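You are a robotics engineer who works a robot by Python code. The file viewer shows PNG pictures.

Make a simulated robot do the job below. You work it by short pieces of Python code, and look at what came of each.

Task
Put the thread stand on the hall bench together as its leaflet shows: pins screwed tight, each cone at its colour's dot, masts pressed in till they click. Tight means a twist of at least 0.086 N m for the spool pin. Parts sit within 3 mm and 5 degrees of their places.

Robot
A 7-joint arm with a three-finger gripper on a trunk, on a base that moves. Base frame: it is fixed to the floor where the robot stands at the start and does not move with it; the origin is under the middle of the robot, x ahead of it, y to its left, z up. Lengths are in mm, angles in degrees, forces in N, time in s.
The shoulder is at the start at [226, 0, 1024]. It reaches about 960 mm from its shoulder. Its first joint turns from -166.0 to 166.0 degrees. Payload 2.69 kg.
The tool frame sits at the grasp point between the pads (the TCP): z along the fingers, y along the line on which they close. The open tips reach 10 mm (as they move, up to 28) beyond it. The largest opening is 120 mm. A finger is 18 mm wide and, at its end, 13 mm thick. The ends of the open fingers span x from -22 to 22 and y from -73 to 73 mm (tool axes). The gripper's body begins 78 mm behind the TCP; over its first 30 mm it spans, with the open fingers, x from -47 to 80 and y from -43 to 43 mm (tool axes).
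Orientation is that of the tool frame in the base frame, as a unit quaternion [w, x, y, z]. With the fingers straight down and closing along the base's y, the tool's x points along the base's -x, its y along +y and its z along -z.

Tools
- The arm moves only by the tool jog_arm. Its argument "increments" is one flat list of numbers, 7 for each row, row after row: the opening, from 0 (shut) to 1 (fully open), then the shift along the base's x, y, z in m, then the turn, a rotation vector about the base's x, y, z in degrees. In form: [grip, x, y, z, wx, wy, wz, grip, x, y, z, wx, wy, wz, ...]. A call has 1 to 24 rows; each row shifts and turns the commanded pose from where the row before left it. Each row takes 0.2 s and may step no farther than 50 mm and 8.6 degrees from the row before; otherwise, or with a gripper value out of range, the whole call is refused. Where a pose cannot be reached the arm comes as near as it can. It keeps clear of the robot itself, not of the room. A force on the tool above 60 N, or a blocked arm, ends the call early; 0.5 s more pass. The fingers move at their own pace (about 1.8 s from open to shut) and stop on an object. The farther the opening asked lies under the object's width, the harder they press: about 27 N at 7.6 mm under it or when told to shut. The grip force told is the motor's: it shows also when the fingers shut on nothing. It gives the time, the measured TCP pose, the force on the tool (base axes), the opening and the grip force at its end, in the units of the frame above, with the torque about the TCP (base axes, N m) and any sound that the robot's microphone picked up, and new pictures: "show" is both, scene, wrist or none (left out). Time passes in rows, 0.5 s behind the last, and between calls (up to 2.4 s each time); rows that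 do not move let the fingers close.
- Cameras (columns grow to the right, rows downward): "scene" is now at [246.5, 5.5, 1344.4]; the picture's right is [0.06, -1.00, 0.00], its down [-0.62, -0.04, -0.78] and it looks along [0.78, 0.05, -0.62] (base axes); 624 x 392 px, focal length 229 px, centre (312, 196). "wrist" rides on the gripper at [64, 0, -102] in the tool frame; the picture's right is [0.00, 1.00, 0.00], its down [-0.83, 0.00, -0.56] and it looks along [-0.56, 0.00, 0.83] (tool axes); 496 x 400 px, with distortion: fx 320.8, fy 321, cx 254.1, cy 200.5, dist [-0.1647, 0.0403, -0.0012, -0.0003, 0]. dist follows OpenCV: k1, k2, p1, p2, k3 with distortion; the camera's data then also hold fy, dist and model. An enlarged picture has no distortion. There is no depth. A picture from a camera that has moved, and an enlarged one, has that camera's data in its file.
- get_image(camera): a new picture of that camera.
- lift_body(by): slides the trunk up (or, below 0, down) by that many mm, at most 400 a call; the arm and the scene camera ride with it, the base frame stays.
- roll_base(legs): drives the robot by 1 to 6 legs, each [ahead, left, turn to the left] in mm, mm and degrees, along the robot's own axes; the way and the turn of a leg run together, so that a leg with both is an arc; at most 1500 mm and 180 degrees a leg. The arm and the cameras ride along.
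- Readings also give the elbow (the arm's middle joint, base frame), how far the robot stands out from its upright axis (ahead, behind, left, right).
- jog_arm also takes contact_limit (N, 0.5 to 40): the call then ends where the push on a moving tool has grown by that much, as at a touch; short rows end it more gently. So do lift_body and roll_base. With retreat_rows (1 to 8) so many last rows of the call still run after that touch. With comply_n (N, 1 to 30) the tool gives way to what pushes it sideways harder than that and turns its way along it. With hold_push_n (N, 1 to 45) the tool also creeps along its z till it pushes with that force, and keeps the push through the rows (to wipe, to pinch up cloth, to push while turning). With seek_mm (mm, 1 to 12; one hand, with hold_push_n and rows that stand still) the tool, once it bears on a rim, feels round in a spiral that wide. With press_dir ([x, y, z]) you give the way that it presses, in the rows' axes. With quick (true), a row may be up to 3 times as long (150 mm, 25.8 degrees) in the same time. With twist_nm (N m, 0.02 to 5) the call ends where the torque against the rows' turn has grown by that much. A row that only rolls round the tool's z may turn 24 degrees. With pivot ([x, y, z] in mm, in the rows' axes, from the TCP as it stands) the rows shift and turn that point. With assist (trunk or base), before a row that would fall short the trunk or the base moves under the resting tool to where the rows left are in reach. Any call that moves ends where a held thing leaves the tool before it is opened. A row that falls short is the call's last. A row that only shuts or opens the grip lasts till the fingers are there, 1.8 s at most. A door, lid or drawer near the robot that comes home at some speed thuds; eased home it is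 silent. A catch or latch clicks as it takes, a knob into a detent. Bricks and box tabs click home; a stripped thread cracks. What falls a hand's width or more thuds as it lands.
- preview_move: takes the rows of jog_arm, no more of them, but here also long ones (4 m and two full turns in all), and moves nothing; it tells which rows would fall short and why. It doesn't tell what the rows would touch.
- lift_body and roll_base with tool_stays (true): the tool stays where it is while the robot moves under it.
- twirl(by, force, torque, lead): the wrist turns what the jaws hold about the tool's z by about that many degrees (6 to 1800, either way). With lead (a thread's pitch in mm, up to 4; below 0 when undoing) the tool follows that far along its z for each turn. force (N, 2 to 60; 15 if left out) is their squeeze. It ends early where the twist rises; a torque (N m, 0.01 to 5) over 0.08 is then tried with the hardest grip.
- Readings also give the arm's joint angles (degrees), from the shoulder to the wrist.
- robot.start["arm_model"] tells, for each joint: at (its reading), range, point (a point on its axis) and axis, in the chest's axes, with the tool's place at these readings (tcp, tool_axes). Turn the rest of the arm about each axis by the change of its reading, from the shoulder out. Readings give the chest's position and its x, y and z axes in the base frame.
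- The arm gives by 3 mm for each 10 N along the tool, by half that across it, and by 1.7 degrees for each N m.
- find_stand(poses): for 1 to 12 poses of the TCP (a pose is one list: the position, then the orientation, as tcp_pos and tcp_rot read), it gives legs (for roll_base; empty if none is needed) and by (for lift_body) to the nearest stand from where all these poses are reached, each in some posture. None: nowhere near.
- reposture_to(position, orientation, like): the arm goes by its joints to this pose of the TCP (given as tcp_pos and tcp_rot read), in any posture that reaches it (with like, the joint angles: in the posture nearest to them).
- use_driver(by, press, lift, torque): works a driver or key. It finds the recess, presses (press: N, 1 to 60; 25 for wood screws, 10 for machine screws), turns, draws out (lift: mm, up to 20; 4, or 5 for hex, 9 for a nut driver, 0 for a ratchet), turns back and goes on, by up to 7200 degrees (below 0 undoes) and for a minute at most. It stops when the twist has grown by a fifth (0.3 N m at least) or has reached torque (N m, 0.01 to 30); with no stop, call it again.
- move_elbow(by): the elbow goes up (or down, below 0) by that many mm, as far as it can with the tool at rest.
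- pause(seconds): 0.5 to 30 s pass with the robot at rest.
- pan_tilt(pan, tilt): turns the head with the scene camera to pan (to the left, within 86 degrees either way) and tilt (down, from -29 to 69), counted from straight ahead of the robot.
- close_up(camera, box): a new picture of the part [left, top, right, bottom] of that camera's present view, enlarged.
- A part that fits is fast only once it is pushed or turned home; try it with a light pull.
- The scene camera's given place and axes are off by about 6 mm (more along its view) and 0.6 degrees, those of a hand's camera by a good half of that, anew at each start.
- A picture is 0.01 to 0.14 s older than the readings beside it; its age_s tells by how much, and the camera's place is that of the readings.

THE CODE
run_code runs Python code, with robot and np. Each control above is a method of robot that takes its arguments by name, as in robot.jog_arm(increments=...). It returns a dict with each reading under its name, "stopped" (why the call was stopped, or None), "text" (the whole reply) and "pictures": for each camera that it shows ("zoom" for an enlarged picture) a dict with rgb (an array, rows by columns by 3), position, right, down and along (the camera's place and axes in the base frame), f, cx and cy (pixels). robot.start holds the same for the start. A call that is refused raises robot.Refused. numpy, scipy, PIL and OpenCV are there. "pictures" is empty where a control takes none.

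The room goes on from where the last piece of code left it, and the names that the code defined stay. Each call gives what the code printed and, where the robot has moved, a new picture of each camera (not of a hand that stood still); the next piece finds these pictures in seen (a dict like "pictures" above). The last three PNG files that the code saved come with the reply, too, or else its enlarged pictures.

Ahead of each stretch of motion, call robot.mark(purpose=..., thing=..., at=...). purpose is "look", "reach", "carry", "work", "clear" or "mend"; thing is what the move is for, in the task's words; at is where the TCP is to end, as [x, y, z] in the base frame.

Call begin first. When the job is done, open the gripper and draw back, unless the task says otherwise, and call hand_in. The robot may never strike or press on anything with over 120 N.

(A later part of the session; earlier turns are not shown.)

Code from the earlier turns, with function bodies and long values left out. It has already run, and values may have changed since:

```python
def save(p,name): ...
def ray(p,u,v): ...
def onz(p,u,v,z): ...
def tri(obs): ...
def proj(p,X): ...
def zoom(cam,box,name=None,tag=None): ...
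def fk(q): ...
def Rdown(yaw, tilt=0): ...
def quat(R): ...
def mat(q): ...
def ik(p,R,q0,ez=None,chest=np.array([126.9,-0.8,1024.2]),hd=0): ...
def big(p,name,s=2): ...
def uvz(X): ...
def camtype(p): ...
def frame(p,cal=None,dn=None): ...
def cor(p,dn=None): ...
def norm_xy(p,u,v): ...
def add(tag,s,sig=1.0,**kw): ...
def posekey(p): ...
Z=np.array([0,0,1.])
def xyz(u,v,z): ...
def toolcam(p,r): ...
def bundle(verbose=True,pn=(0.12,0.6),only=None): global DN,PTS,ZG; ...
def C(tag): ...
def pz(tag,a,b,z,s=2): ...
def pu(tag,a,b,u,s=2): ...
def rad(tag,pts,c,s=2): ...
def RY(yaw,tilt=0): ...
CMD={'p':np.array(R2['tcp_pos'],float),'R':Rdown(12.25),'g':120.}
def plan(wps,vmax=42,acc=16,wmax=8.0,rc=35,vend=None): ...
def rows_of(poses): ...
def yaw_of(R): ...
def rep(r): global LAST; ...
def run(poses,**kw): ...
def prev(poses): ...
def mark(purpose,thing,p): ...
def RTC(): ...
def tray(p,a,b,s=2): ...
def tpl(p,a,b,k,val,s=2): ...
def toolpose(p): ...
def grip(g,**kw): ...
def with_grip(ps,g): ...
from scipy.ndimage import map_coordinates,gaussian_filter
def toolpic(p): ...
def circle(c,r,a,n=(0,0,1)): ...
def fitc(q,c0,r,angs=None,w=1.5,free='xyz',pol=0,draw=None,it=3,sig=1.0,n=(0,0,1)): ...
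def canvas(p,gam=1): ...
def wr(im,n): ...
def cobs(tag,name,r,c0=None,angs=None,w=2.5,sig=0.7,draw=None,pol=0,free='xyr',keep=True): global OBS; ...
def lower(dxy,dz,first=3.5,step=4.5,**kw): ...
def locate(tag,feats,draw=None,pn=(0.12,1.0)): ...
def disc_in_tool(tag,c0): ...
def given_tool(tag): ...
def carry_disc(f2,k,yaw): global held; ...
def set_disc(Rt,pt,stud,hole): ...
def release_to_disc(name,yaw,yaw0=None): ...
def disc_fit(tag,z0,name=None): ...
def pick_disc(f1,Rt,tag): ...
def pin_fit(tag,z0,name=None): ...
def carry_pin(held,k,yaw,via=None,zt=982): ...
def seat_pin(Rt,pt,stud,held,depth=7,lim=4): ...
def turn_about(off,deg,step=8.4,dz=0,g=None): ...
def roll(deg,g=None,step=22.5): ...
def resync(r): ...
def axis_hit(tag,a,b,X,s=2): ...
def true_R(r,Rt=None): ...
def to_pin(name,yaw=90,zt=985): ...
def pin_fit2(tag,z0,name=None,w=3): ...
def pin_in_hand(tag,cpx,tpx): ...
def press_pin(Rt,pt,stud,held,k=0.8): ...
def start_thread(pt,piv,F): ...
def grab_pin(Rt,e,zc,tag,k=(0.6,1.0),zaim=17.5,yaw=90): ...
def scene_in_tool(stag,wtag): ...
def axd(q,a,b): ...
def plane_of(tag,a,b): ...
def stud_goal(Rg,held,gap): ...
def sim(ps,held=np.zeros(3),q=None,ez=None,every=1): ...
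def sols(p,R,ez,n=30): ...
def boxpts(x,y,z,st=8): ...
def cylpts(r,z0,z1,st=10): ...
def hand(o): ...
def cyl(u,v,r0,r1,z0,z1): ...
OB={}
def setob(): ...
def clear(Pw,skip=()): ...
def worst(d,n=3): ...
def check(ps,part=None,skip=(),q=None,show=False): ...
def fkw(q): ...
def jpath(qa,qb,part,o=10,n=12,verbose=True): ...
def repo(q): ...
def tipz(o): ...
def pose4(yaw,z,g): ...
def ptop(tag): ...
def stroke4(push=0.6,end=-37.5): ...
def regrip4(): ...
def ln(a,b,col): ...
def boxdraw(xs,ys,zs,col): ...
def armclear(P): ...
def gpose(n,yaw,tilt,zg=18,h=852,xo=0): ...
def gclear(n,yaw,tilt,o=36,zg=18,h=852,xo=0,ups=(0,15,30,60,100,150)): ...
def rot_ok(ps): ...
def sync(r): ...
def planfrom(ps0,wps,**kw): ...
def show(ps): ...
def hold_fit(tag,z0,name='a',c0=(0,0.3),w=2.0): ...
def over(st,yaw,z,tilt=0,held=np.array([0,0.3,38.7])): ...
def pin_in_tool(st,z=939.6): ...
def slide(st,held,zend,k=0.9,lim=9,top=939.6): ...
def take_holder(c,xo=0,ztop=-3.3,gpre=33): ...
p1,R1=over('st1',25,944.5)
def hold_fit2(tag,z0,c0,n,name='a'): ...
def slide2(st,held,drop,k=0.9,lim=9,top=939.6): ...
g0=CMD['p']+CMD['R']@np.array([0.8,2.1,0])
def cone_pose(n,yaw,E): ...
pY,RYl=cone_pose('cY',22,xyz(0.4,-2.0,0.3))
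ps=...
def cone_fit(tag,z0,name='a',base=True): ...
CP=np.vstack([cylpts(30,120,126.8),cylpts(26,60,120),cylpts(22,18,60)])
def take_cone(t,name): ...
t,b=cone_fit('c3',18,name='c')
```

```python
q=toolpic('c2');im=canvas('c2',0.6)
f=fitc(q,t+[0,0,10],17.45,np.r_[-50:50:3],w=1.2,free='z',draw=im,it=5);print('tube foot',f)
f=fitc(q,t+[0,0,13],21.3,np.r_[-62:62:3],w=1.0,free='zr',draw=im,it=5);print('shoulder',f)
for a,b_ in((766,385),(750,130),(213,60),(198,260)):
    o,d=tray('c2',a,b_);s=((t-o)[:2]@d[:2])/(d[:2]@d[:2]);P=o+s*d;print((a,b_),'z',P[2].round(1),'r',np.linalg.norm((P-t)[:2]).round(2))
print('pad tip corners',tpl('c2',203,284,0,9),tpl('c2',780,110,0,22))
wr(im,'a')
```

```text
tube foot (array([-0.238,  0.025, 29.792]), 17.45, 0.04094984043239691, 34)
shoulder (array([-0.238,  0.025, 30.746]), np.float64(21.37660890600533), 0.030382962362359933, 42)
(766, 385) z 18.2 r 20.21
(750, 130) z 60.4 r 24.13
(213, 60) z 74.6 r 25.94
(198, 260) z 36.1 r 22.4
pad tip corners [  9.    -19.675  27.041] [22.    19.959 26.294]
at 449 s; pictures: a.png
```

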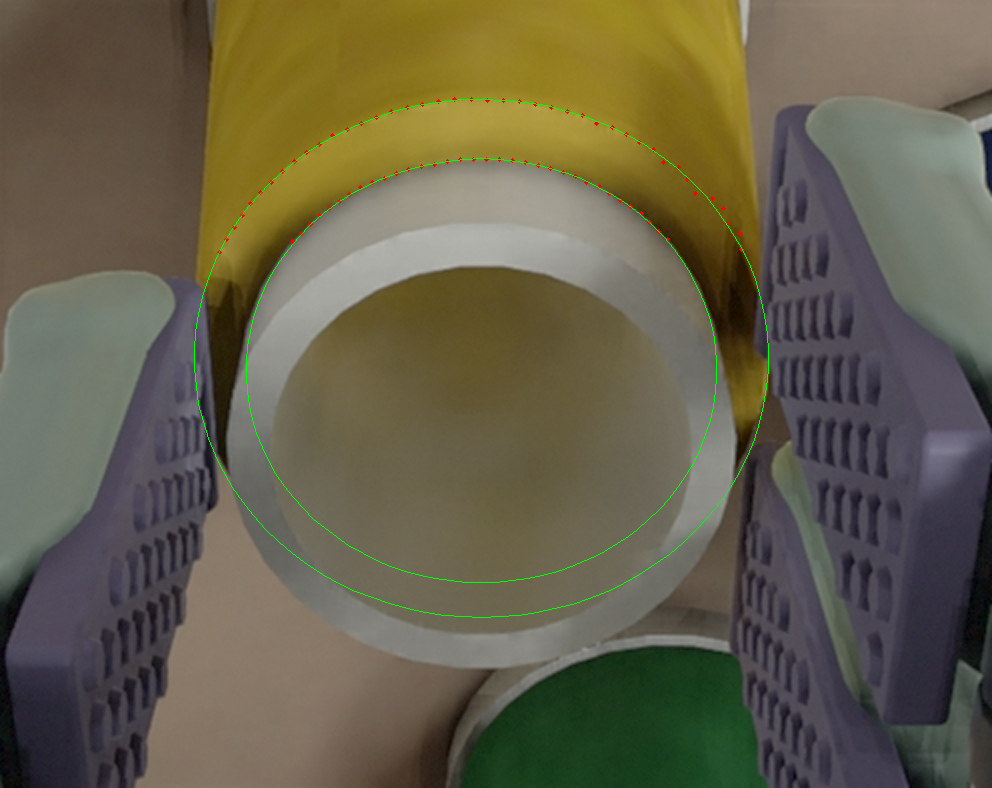

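```python
g0=CMD['p']+CMD['R']@np.array([-0.2,-0.2,18.1])
ps=planfrom(grip(53),[(g0,None,53)],vmax=12,acc=10);ps=ps+[(g0,CMD['R'],53),(g0,CMD['R'],35)];show(ps)
check(ps,skip=('cY',))
mark('mend','yellow cone',g0)
r=run(ps)
zoom('wrist',[146,30,366,260],tag='c4');t,b=cone_fit('c4',0)
```

```text
[885, -524, 954] y22 g53; [885, -524, 950] y22 g53; [886, -524, 940] y22 g53; [886, -524, 936] y22 g53; [886, -524, 936] y22 g53; [886, -524, 936] y22 g35;
  hand cB:6 cG:66 wall:68 mat:79 | part  | arm wall:74 bench:161 | elbow min 1144 err 0.0 q [-22. 109.  79. 113.  68.  92.  64.]
t 451.6 stop: None | uvz [ 884.6 -527.   936.3] cmd [ 885.7 -524.1  936. ] yaw 21.8 dR [ 0.   0.  -0.2] | F [ 0.3 -0.6  0. ] M [ 0.019  0.037 -0.02 ] open 44.2 ff 22.8 
   q [-21.7, 108.9, 78.7, 113.5, 68.3, 92.4, 63.6] elbow [ 879. -165. 1144.]
   >> mean force: [0.04, -0.07, 0.05] | joints allow a turn about the tool's z of: [110.0, -240.0] | stops so far: 1, the hardest at 64 N
  bore (array([ 0.39 ,  0.058, -0.729]), 14.5, 0.04040483555760943, 71) 
  outer (array([ 0.118,  0.278, -0.729]), 17.45, 0.05229012877799377, 30)
  flange (array([ -1.888,   0.01 , 103.571]), 29.6, 0.07640638953332513, 37) lean [-1.25 -0.03]
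at 452 s; pictures: scene, wrist, a.png
```

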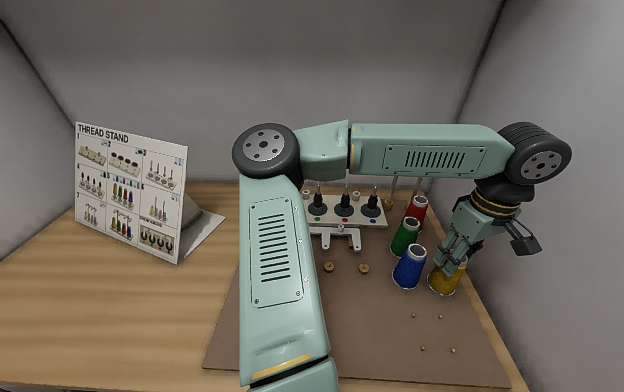

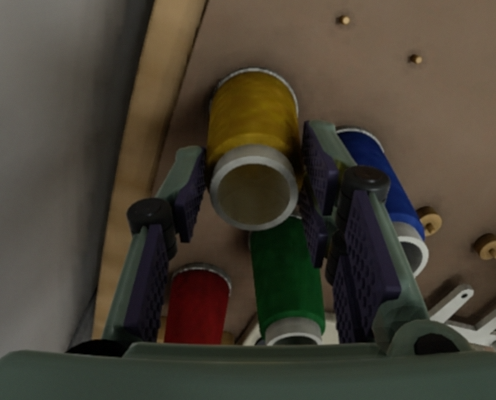

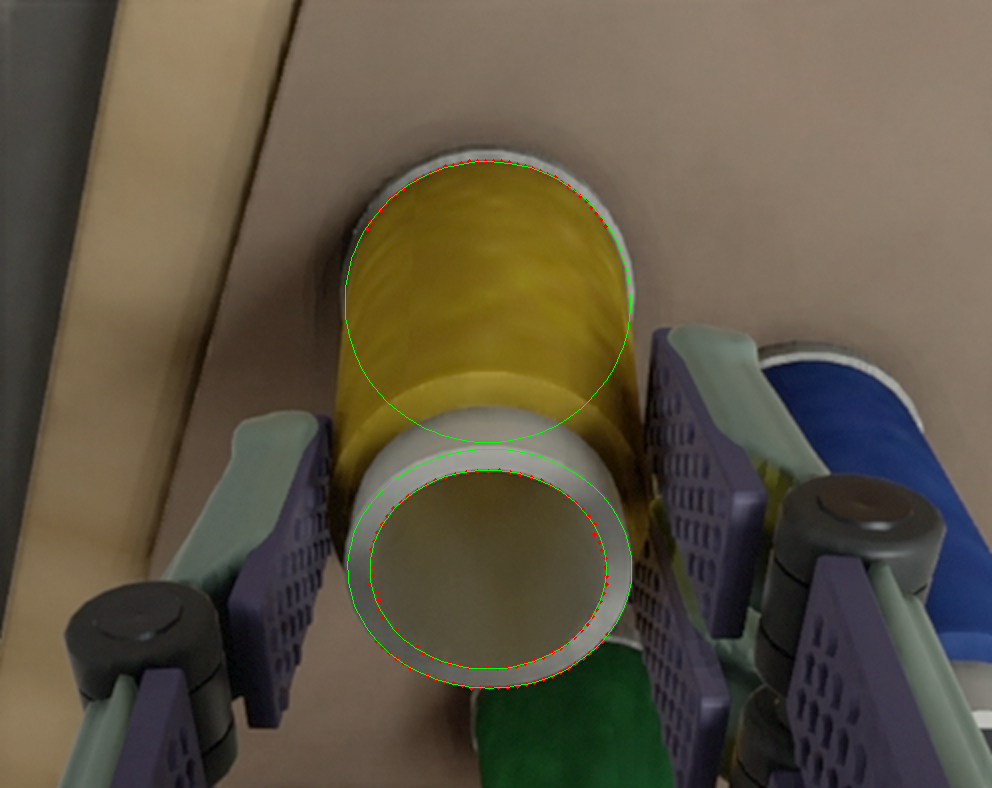

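```python
CP=np.vstack([cylpts(30,101,108.4),cylpts(28,60,101),cylpts(25,25,60),cylpts(22,0,25)])
HC=np.array([0,0.1,108.4])
EOn=xyz(-0.8,-1.2,0.3)
p1,R1=over('st1',22,948,held=HC)
ps=plan([(g0*[1,1,0]+Z*1064,None,None),(p1+Z*7,R1,None),(p1,R1,None)],vmax=42,acc=11,rc=[26,6]);show(ps)
check(ps,CP,skip=('cY','mat','bench'));prev(ps)
mark('carry','yellow cone',p1-Z*98)
r=run(ps);del OB['cY']
zoom('wrist',[0,0,496,260],tag='c5');wr(canvas('c5',0.7),'b')
zoom('wrist',[146,30,366,260],tag='c6');t,b=cone_fit('c6',0)
```

```text
[886, -524, 943] y22 g35; [886, -524, 959] y22 g35; [886, -524, 986] y22 g35; [886, -524, 1022] y22 g35; [889, -519, 1057] y22 g35; [906, -491, 1064] y22 g35; [927, -457, 1064] y22 g35; [948, -423, 1064] y22 g35; [970, -389, 1064] y22 g35; [991, -354, 1064] y22 g35; [1012, -320, 1064] y22 g35; [1033, -286, 1063] y22 g35; [1055, -252, 1063] y22 g35; [1076, -217, 1063] y22 g35; [1095, -186, 1063] y22 g35; [1109, -164, 1063] y22 g35; [1117, -151, 1062] y22 g35; [1117, -150, 1056] y22 g35;
  hand cB:10 cG:67 wall:68 st1:89 | part st1:14 cB:16 st2:17 | arm wall:74 back:124 | elbow min 1139 err 0.0 q [-47. 107.  70.  68.  81. 114. 131.]
preview: 18 rows; every row is in reach
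t 455.5 stop: None | uvz [1115.9 -151.6 1054.9] cmd [1117.4 -150.2 1056.1] yaw 21.7 dR [-0.  -0.4 -0.3] | F [-0.1  0.2 -2. ] M [-0.024 -0.015  0.01 ] open 43.2 ff 27.0 
   q [-48.7, 110.6, 75.0, 69.5, 74.9, 110.1, 131.5] elbow [ 799.  -31. 1154.]
   >> joints allow a turn about the tool's z of: [40.0, -310.0] | stops so far: 1, the hardest at 64 N
  bore (array([ 0.506, -0.045,  3.527]), 14.5, 0.023027783289550463, 72) 
  outer (array([ 0.395, -0.016,  3.527]), 17.45, 0.04401494826772989, 30)
  flange (array([  1.302,   0.096, 107.827]), 29.6, 0.03907861562549364, 36) lean [0.44 0.08]
at 456 s; pictures: scene, wrist, b.png, a.png
```

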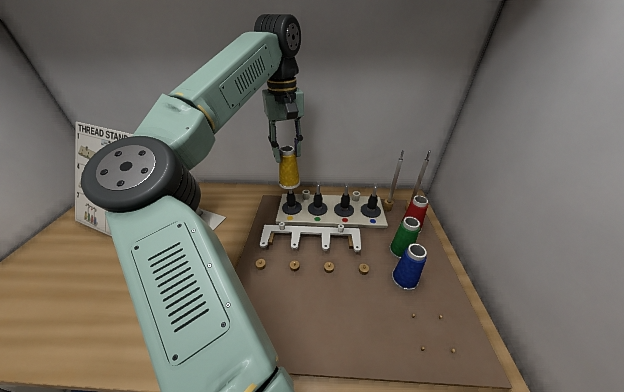

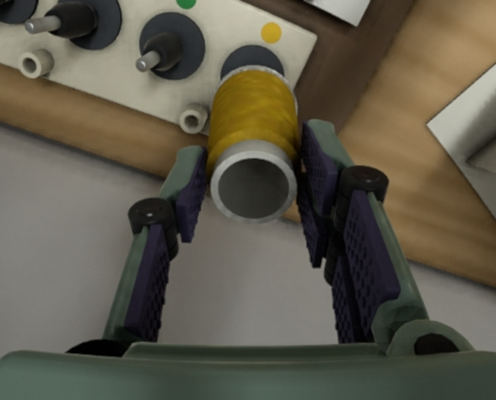

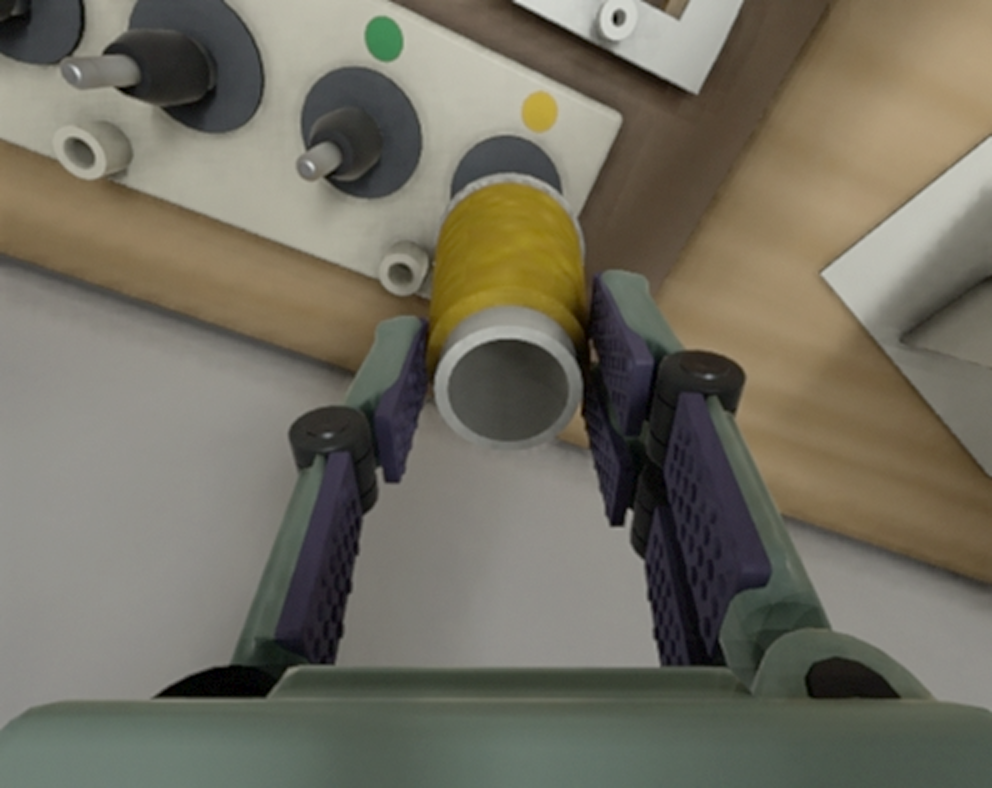

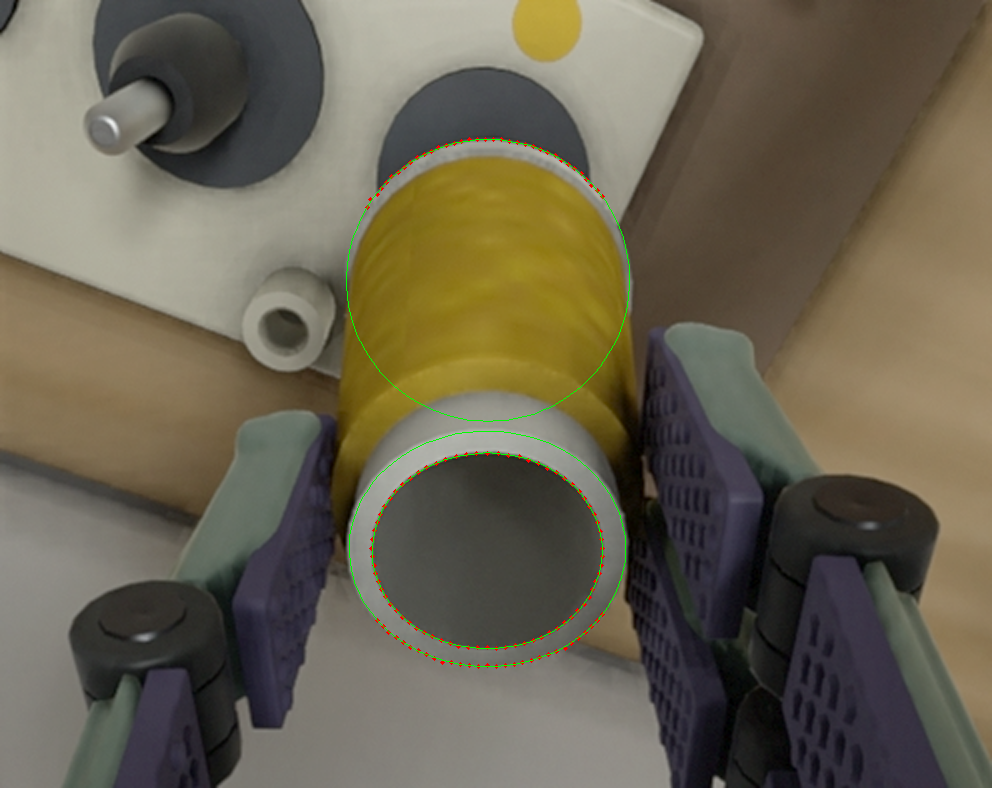

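```python
Rt,pt=locate('c5',[('dotG',9.2,None),('dotY',9.2,None),('sockL',7.1,None),('sockR',7.1,None),('bossL',2.8,None)])
zoom('wrist',[146,30,366,260],tag='c7');t,b=cone_fit('c7',3,base=False)
def lower_cone(st,t,k=0.9):
    held=np.array([t[0]*0.8,t[1],t[2]+108.7])
    e=PTS[st]*[1,1,0]+Z*849.5-(pt+Rt@held);d=e*[k,k,0];print('corr',uvz(d).round(2),'way %.1f'%-e[2])
    assert np.linalg.norm(d)<4 and 85<-e[2]<110
    p0=CMD['p'].copy();zend=p0[2]+e[2]-0.3;zs=np.linspace(p0[2],zend,int(np.ceil(-e[2]/5))+1)[1:]
    return run([((p0+d)*[1,1,0]+Z*z,CMD['R'],CMD['g']) for z in zs],contact_limit=8)
r=lower_cone('st1',t)
zoom('wrist',[100,0,420,258],tag='c8');wr(canvas('c8',0.7),'b');t,b=cone_fit('c8',4,base=False)
Rt,pt=locate('c8',[('dotY',9.2,None)]);print('cone top',uvz(pt+Rt@t))
```

```text
locate dn [ 0.02  0.17  0.02  0.13 -0.73 -0.89] res [ 0.14 -0.31  0.33 -0.13 -0.02  0.44  0.05 -0.06 -0.5   0.06] r [(8.93, 0.13), (8.79, 0.14), (6.55, 0.15), (6.92, 0.14), (2.44, 0.16)]
  tool [1115.58 -150.56 1055.33] -cmd [-1.87 -0.38 -0.77] yaw 22.02 [ 0.13 -0.35  0.02]
  bore (array([ 0.518, -0.04 ,  3.502]), 14.5, 0.02348988883107328, 72) 
  outer (array([ 0.415, -0.021,  3.502]), 17.45, 0.03255271448992225, 30)
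corr [ 0.61 -0.58 -0.  ] way 93.6
t 459.8 stop: None | uvz [1118.5 -151.   962.4] cmd [1118.1 -150.8  962.2] yaw 21.7 dR [-0.1 -0.4 -0.3] | F [-0.5  1.5 -1.7] M [-0.015  0.024 -0.01 ] open 43.2 ff 26.9 
   q [-52.0, 103.2, 79.0, 79.2, 78.8, 102.6, 127.9] elbow [ 797.   -3. 1111.]
   >> joints allow a turn about the tool's z of: [40.0, -300.0] | stops so far: 1, the hardest at 64 N
  bore (array([ 0.266, -0.065,  3.907]), 14.5, 0.050858285510553713, 72) 
  outer (array([-0.006, -0.154,  3.907]), 17.45, 0.06067673285757813, 30)
  locate dn [ 0.03  0.07  0.03  1.41 -0.43 -0.34] res [ 0.02 -0.01] r [(9.23, 0.04)]
  tool [1116.91 -150.89  963.25] -cmd [-1.14 -0.13  1.07] yaw 22.05 [-0.04 -0.49  0.05]
cone top [1116.724 -151.065  959.34 ]
at 460 s; pictures: scene, wrist, b.png, a.png
```

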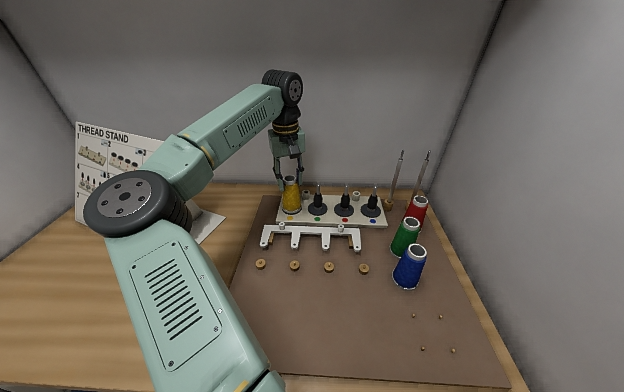

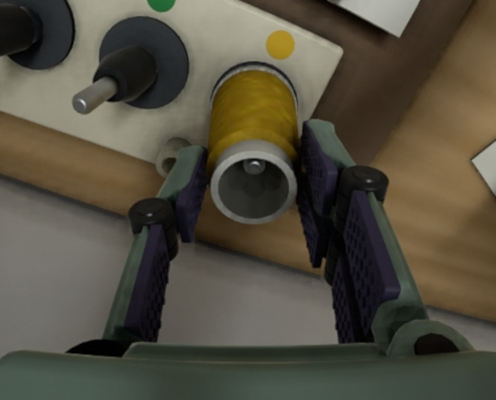

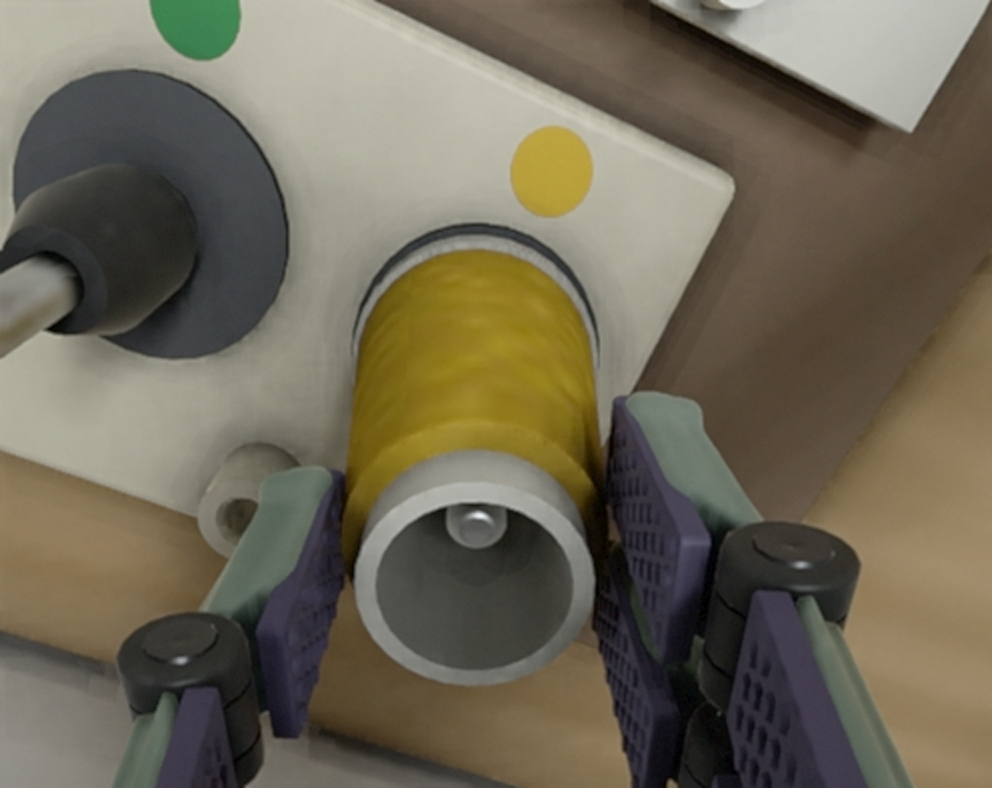

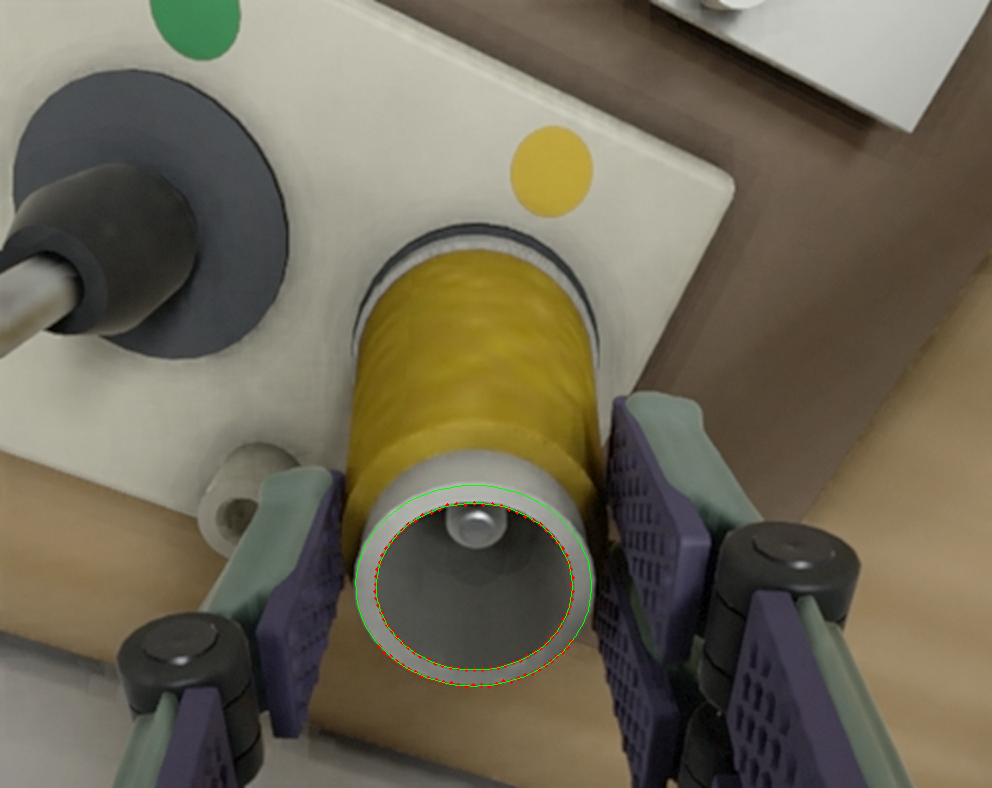

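```python
OB['c1']=cyl(1116.5,-151.3,30,20.5,849,958.5)
def cone_pose(n,yaw,E): 
    R=RY(yaw);return PTS[n]*[1,1,0]+Z*937.0-R@np.array([0,0.1,0])-E,R
pG,RG_=cone_pose('cG',22,xyz(-0.3,-2.0,0.5))
ps=planfrom(grip(54),[(CMD['p']*[1,1,0]+Z*1008,None,None),(xyz(1030,-330,1000),None,57),(pG+Z*55,RG_,57),(pG,RG_,57)],vmax=44,acc=12,rc=[18,40,20]);show(ps)
check(ps,skip=('cG','c1'));check(ps[3:],skip=('cG',)) if False else None
assert min(g for _,_,g in ps)>=54
mark('clear','yellow cone',CMD['p']+Z*45);mark('reach','green cone',pG)
r=run(ps)
zoom('wrist',[146,30,366,260],tag='c9');t,b=cone_fit('c9',0)
```

```text
[1118, -151, 962] y22 g54; [1118, -151, 969] y22 g54; [1118, -151, 987] y22 g54; [1114, -159, 1006] y22 g54; [1097, -193, 1006] y22 g55; [1079, -231, 1004] y22 g55; [1060, -268, 1003] y22 g56; [1042, -306, 1001] y22 g57; [1025, -345, 999] y22 g57; [1009, -384, 996] y22 g57; [994, -423, 994] y22 g57; [981, -454, 986] y22 g57; [980, -458, 961] y22 g57; [980, -458, 943] y22 g57; [980, -458, 936] y22 g57;
  hand st1:22 cB:29 k1:32 cR:36 | part  | arm back:123 wall:140 | elbow min 1111 err 0.0 q [-30. 108.  81. 104.  71.  94.  81.]
t 463.6 stop: None | uvz [ 979.  -458.7  937.5] cmd [ 980.  -457.7  936.5] yaw 21.3 dR [ 0.1 -0.1 -0.7] | F [-0.7 -0.6  0. ] M [-0.016 -0.027  0.   ] open 56.9 ff 0.1 
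   q [-30.2, 107.4, 80.7, 104.7, 70.9, 94.3, 81.3] elbow [ 865. -117. 1132.]
   >> joints allow a turn about the tool's z of: [90.0, -260.0] | stops so far: 1, the hardest at 64 N
  bore (array([ 0.334, -1.671, -0.958]), 14.5, 0.0548848944548892, 72) 
  outer (array([ 0.346, -1.754, -0.958]), 17.45, 0.07115150095281919, 30)
  flange (array([ -1.91 ,  -1.79 , 103.342]), 29.6, 0.09856128956878862, 37) lean [-1.23 -0.07]
at 464 s; pictures: scene, wrist, a.png
```

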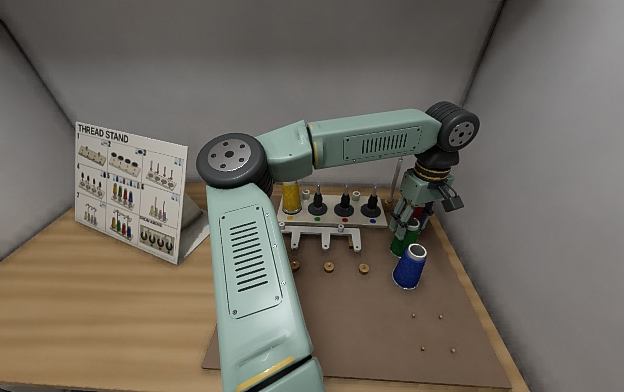

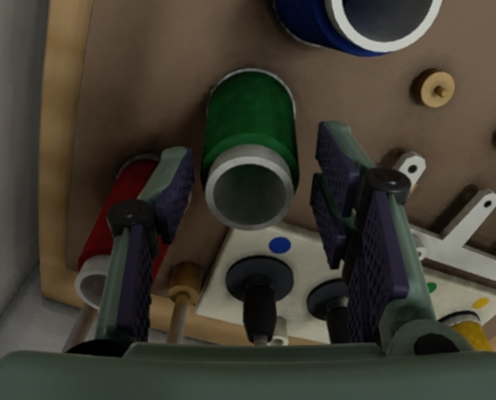

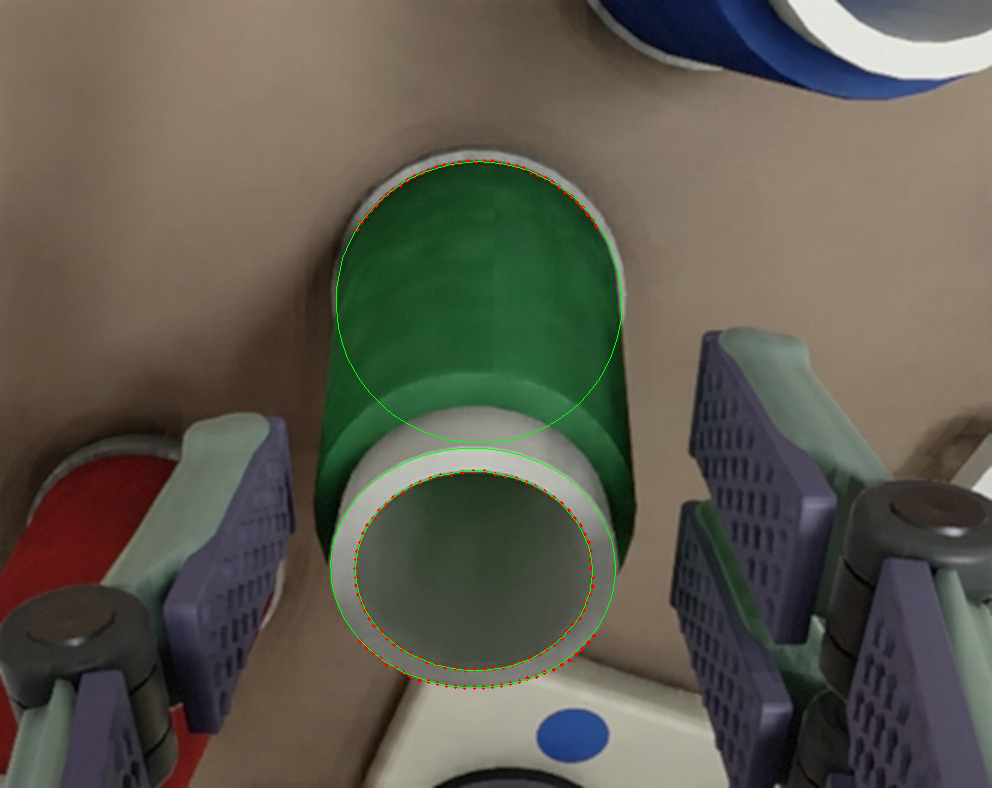

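```python
def take_cone(t,name):
    g0=CMD['p']+CMD['R']@np.array([t[0],t[1]-0.05,max(0,t[2]+0.8)])
    mark('reach',name,g0)
    r=run([(g0,CMD['R'],50),(g0,CMD['R'],34),(g0,CMD['R'],34)])
    assert 42<r['opening']<47 and not r['stopped']
    return g0
def carry_cone(n,st,name,g0,via=None):
    p1,R1=over(st,22,953,held=HC)
    ps=plan([(g0*[1,1,0]+Z*1068,None,None)]+([(via,None,None)] if via is not None else [])+[(p1+Z*6,R1,None),(p1,R1,None)],vmax=40,acc=9,rc=[28]+([30] if via is not None else [])+[6]);show(ps)
    check(ps,CP+[0,0,4],skip=(n,'mat','bench'));prev(ps)
    mark('carry',name,p1-Z*100)
    return ps
g0=take_cone(t,'green cone')
ps=carry_cone('cG','st2','green cone',g0)
r=run(ps);del OB['cG']
zoom('wrist',[0,0,496,260],tag='c10');wr(canvas('c10',0.7),'b')
zoom('wrist',[146,30,366,260],tag='c11');t,b=cone_fit('c11',2)
```

```text
t 464.7 stop: None | uvz [ 980.2 -460.5  937.4] cmd [ 980.3 -459.4  936.5] yaw 21.3 dR [ 0.1 -0.1 -0.7] | F [-0.9  0.4  0.3] M [0.009 0.039 0.   ] open 44.7 ff 26.2 
   q [-29.9, 107.4, 80.7, 104.3, 70.9, 94.4, 81.4] elbow [ 866. -122. 1134.]
   >> mean force: [-0.16, 0.11, 0.02] | joints allow a turn about the tool's z of: [90.0, -260.0] | stops so far: 1, the hardest at 64 N
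[980, -459, 942] y22 g34; [980, -459, 955] y22 g34; [980, -459, 976] y22 g34; [980, -459, 1006] y22 g34; [980, -459, 1043] y22 g34; [988, -447, 1066] y22 g34; [1007, -416, 1068] y22 g34; [1026, -383, 1068] y22 g34; [1046, -350, 1068] y22 g34; [1066, -318, 1067] y22 g34; [1085, -286, 1067] y22 g34; [1100, -261, 1067] y22 g34; [1111, -243, 1067] y22 g34; [1117, -232, 1066] y22 g34; [1117, -232, 1061] y22 g34;
  hand cB:30 cR:39 c1:77 bar:88 | part st2:14 st3:16 cB:26 | arm back:124 wall:139 | elbow min 1135 err 0.0 q [-41. 111.  75.  70.  74. 111. 123.]
preview: 15 rows; every row is in reach
t 468.2 stop: None | uvz [1117.3 -230.9 1062.2] cmd [1117.3 -231.9 1061.1] yaw 21.3 dR [ 0.1 -0.1 -0.7] | F [ 0.4  0.2 -0.7] M [-0.024 -0.015 -0.02 ] open 44.7 ff 27.1 
   q [-41.4, 110.7, 74.1, 71.1, 74.6, 110.9, 122.6] elbow [ 828.  -62. 1159.]
   >> joints allow a turn about the tool's z of: [50.0, -300.0] | stops so far: 1, the hardest at 64 N
  bore (array([ 0.953,  0.081, -0.022]), 14.5, 0.050235189637535704, 72) 
  outer (array([ 0.893,  0.011, -0.022]), 17.45, 0.06359009459760934, 30)
  flange (array([  2.061,   0.001, 104.278]), 29.6, 0.06969141573293136, 36) lean [ 0.61 -0.04]
at 468 s; pictures: scene, wrist, b.png, a.png
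```

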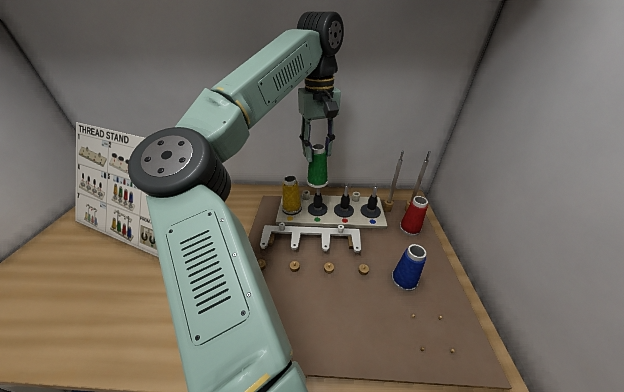

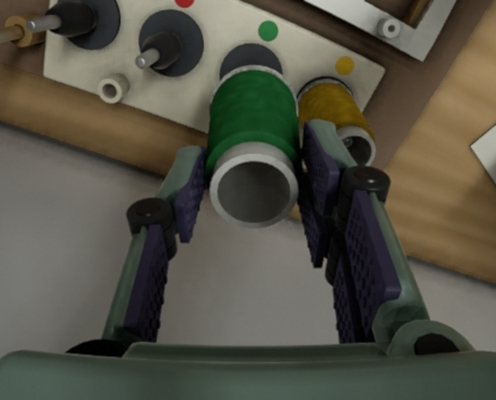

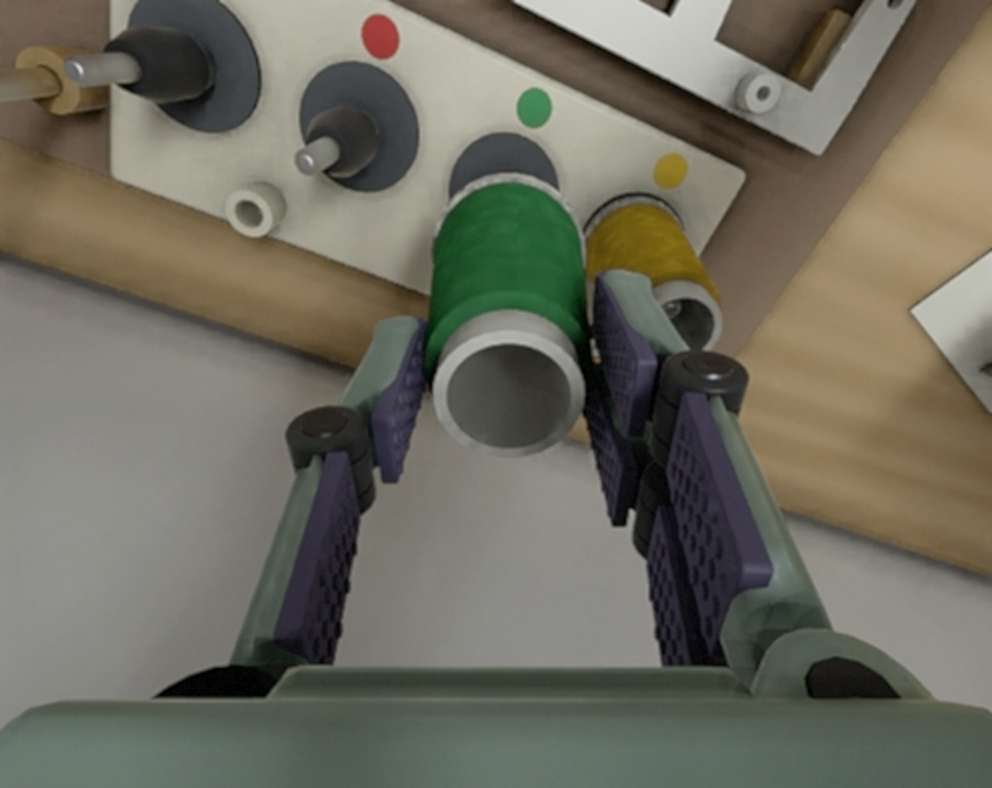

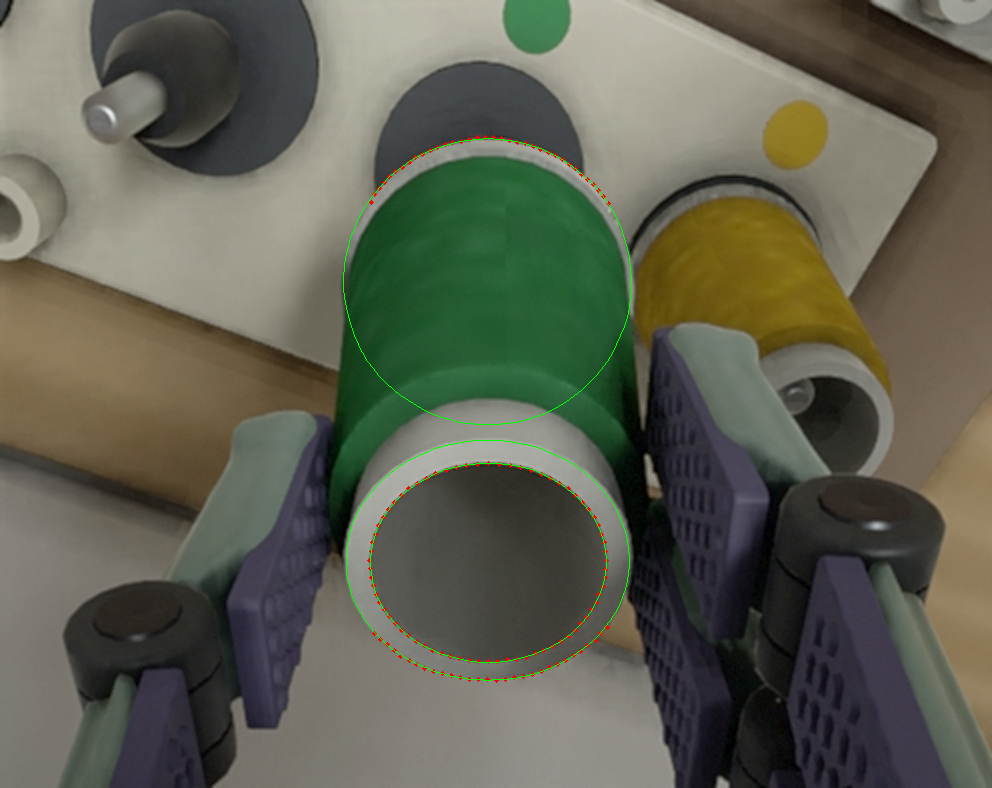

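```python
Rt,pt=locate('c10',[('dotG',9.2,None),('dotY',9.2,None),('dotR',9.2,None),('sockR',7.1,None),('bossL',2.8,None)])
r=lower_cone('st2',t)
zoom('wrist',[100,0,420,258],tag='c12');t,b=cone_fit('c12',1,base=False)
Rt,pt=locate('c12',[('dotG',9.2,None)]);print('cone top',uvz(pt+Rt@t))
```

```text
locate dn [ 0.03 -0.07 -0.05  0.56 -0.35  1.37] res [ 0.08 -0.15  0.43  0.12 -0.02 -0.27  0.02  0.22 -0.5   0.08] r [(8.91, 0.12), (8.52, 0.14), (8.9, 0.1), (6.84, 0.2), (2.52, 0.17)]
  tool [1116.19 -229.86 1061.3 ] -cmd [-1.08  2.07  0.2 ] yaw 21.77 [ 0.14 -0.17 -0.23]
corr [ 0.55 -2.84 -0.  ] way 103.1
t 472.8 stop: None | uvz [1116.6 -236.3  960.3] cmd [1117.8 -234.8  957.7] yaw 21.4 dR [ 0.3 -0.  -0.6] | F [-0.5  3.  -0.3] M [0.225 0.041 0.02 ] open 44.7 ff 27.3 
   q [-44.6, 102.7, 78.7, 81.9, 79.0, 102.9, 118.2] elbow [ 828.  -38. 1109.]
   >> joints allow a turn about the tool's z of: [50.0, -290.0] | stops so far: 1, the hardest at 64 N
  bore (array([ 1.398,  0.026, -0.221]), 14.5, 0.04720446517754162, 72) 
  outer (array([ 1.188, -0.104, -0.221]), 17.45, 0.06331917715150581, 30)
  locate dn [ 0.03  0.03  0.01  0.54 -0.39 -0.24] res [ 0.01 -0.01] r [(9.29, 0.05)]
  tool [1116.54 -234.97  960.5 ] -cmd [-1.29 -0.21  2.82] yaw 21.80 [ 0.24  0.02 -0.19]
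cone top [1115.232 -235.468  960.719]
at 473 s; pictures: scene, wrist, a.png
```

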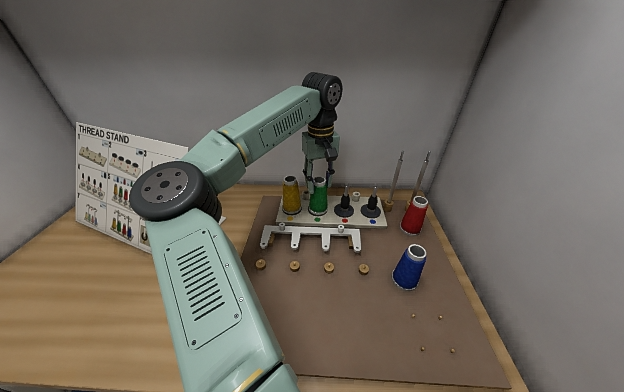

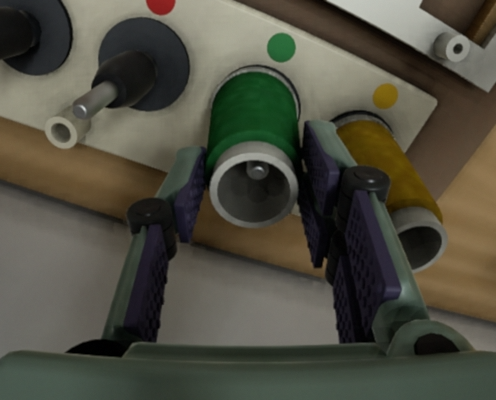

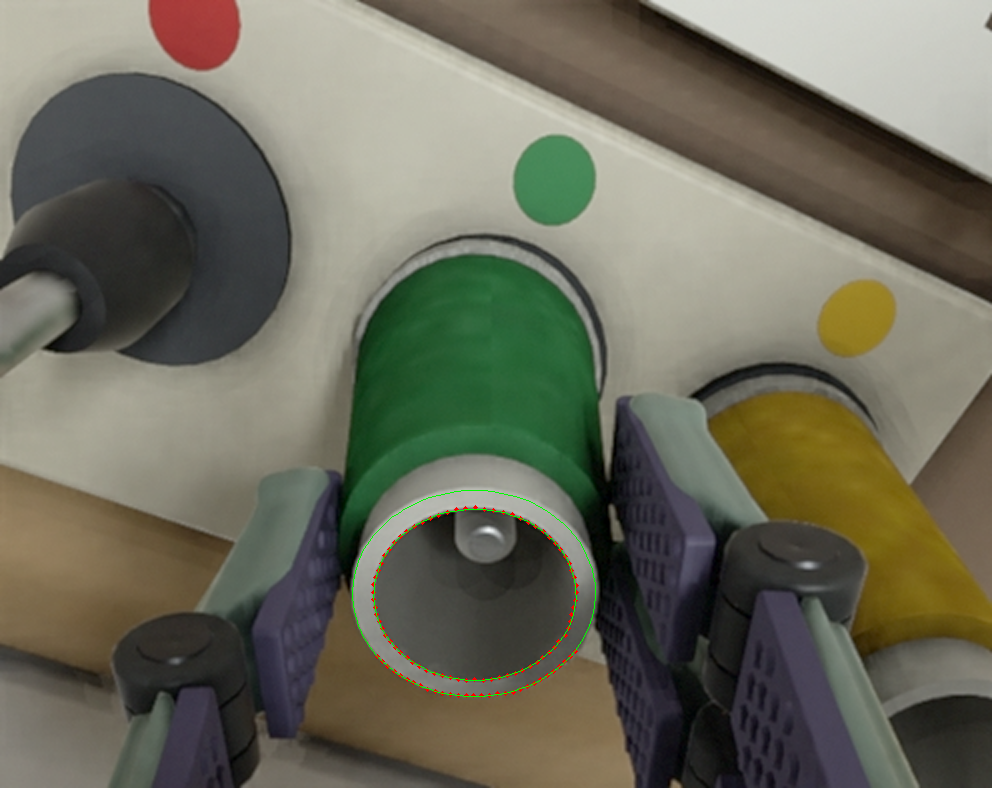

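```python
OB['c2']=cyl(1116.3,-233,30,20.5,849,958.5)
pd=CMD['p']+xyz(0.8,1.9,-2.3)
pR,RR_=cone_pose('cR',22,xyz(-0.5,0.0,1.0))
ps=[(pd,CMD['R'],34),(pd,CMD['R'],34),(pd,CMD['R'],54)]
ps=planfrom(ps,[(pd*[1,1,0]+Z*1008,None,None),(xyz(1062,-390,1000),None,57),(pR+Z*55,RR_,57),(pR,RR_,57)],vmax=44,acc=12,rc=[18,50,20]);show(ps)
check(ps,skip=('cR','c2'))
assert min(g for _,_,g in ps[2:])>=54
mark('clear','green cone',CMD['p']+Z*45);mark('reach','red cone',pR)
r=run(ps)
zoom('wrist',[146,30,366,260],tag='c13');t,b=cone_fit('c13',0)
```

```text
[1119, -233, 955] y22 g34; [1119, -233, 955] y22 g34; [1119, -233, 955] y22 g54; [1119, -233, 962] y22 g54; [1119, -233, 980] y22 g54; [1117, -237, 1003] y22 g54; [1105, -269, 1006] y22 g55; [1091, -309, 1004] y22 g55; [1077, -348, 1002] y22 g56; [1067, -388, 1000] y22 g57; [1063, -429, 997] y22 g57; [1065, -471, 994] y22 g57; [1066, -504, 985] y22 g57; [1066, -508, 960] y22 g57; [1066, -508, 943] y22 g57; [1066, -508, 936] y22 g57;
  hand c1:8 st2:10 k2:22 st1:31 | part  | arm wall:90 mR:110 | elbow min 1106 err 0.0 q [-17. 104.  84.  82.  77.  98.  91.]
t 476.7 stop: None | uvz [1064.8 -507.   938. ] cmd [1065.6 -507.6  936. ] yaw 21.8 dR [-0.   0.1 -0.2] | F [-0.7 -0.6  0.4] M [-0.009 -0.039  0.01 ] open 56.7 ff 0.0 
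   q [-16.7, 104.2, 83.8, 81.9, 76.6, 97.9, 90.8] elbow [ 899. -189. 1116.]
   >> joints allow a turn about the tool's z of: [80.0, -270.0] | stops so far: 1, the hardest at 64 N
  bore (array([-0.595, -0.652,  0.109]), 14.5, 0.04538718812190368, 71) 
  outer (array([-0.827, -0.543,  0.109]), 17.45, 0.033933243088558385, 30)
  flange (array([ -3.149,  -0.552, 104.409]), 29.6, 0.12160018132425066, 37) lean [-1.4   0.05]
at 477 s; pictures: scene, wrist, a.png
```

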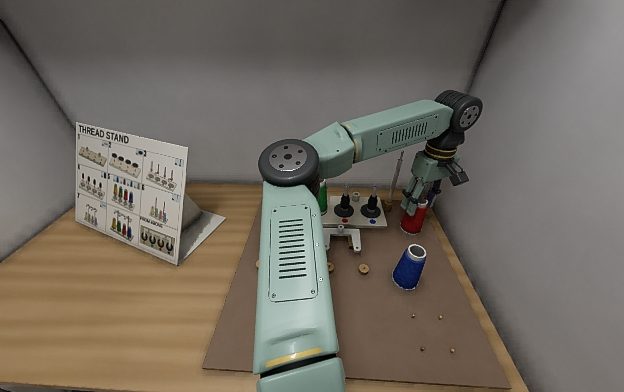

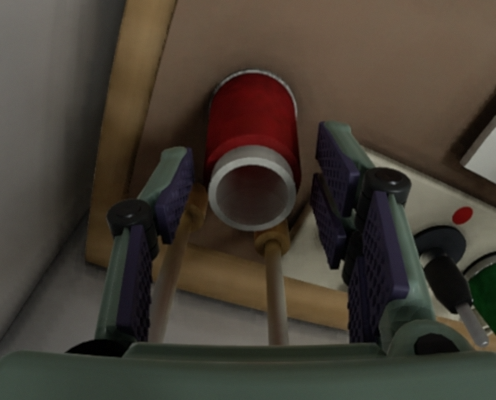

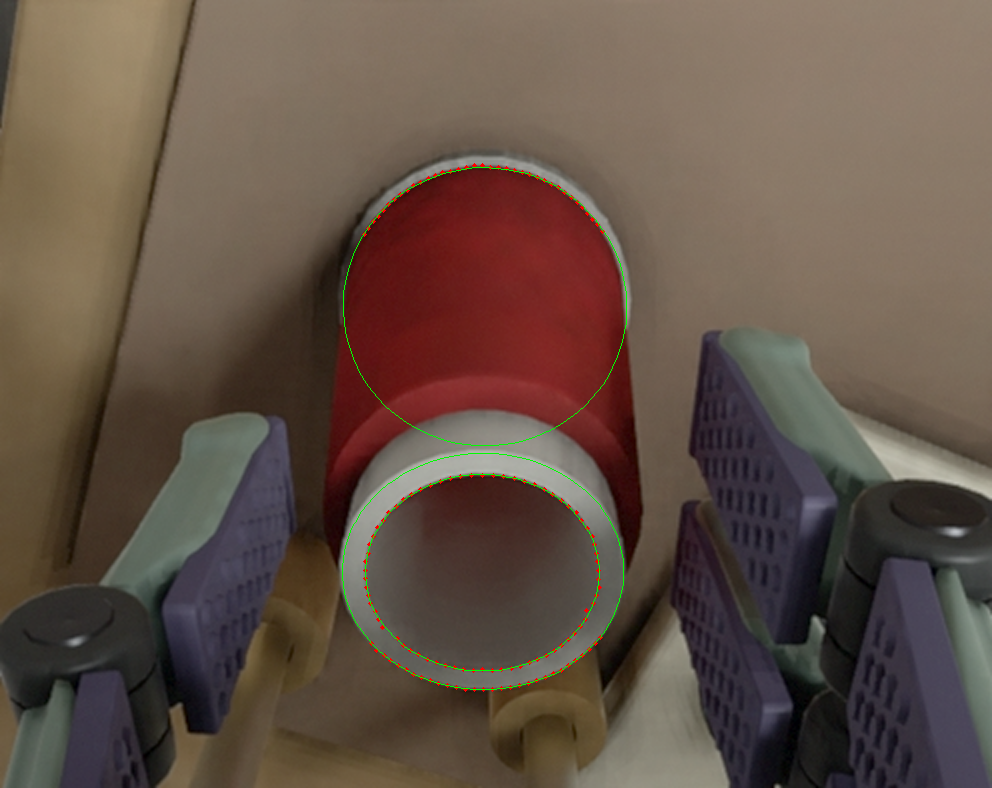

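```python
g0=take_cone(t,'red cone')
EOn=xyz(-1.0,0.2,0.8)
ps=carry_cone('cR','st3','red cone',g0)
r=run(ps);del OB['cR']
zoom('wrist',[0,0,496,260],tag='c14');wr(canvas('c14',0.7),'b')
zoom('wrist',[146,30,366,260],tag='c15');t,b=cone_fit('c15',1)
```

```text
t 477.9 stop: None | uvz [1065.1 -508.8  936.5] cmd [1066.4 -508.1  935.1] yaw 21.8 dR [-0.1  0.1 -0.2] | F [ 0.2 -1.1  0.2] M [-0.026 -0.025 -0.02 ] open 44.9 ff 26.9 
   q [-16.6, 104.1, 83.9, 81.8, 76.7, 97.7, 90.8] elbow [ 898. -195. 1115.]
   >> mean force: [0.65, -0.38, 0.1] | joints allow a turn about the tool's z of: [80.0, -270.0] | stops so far: 1, the hardest at 64 N
[1066, -508, 940] y22 g34; [1066, -508, 954] y22 g34; [1066, -508, 977] y22 g34; [1066, -508, 1007] y22 g34; [1067, -508, 1045] y22 g34; [1071, -491, 1067] y22 g34; [1081, -454, 1068] y22 g34; [1091, -416, 1067] y22 g34; [1100, -380, 1067] y22 g34; [1108, -350, 1067] y22 g34; [1114, -328, 1067] y22 g34; [1117, -316, 1065] y22 g34; [1117, -315, 1061] y22 g34;
  hand mR:31 mL:32 mRh:68 k4:69 | part st3:14 st4:15 c2:31 | arm wall:90 mR:111 | elbow min 1115 err 0.0 q [-32. 111.  76.  70.  74. 110. 114.]
preview: 13 rows; every row is in reach
t 480.9 stop: None | uvz [1117.9 -315.6 1061.4] cmd [1117.2 -315.3 1060.6] yaw 21.8 dR [-0.   0.1 -0.2] | F [-0.3 -0.6 -1.1] M [ 0.017 -0.014  0.02 ] open 44.9 ff 27.2 
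   q [-32.5, 111.3, 75.1, 69.9, 73.8, 110.5, 114.5] elbow [ 853. -110. 1159.]
   >> joints allow a turn about the tool's z of: [50.0, -290.0] | stops so far: 1, the hardest at 64 N
  bore (array([ 0.121,  0.31 , -1.18 ]), 14.5, 0.03318336649444831, 71) 
  outer (array([ 0.136,  0.336, -1.18 ]), 17.45, 0.06131951939879876, 30)
  flange (array([  0.904,   0.34 , 103.12 ]), 29.6, 0.05809799507133917, 32) lean [0.43 0.02]
at 481 s; pictures: scene, wrist, b.png, a.png
```

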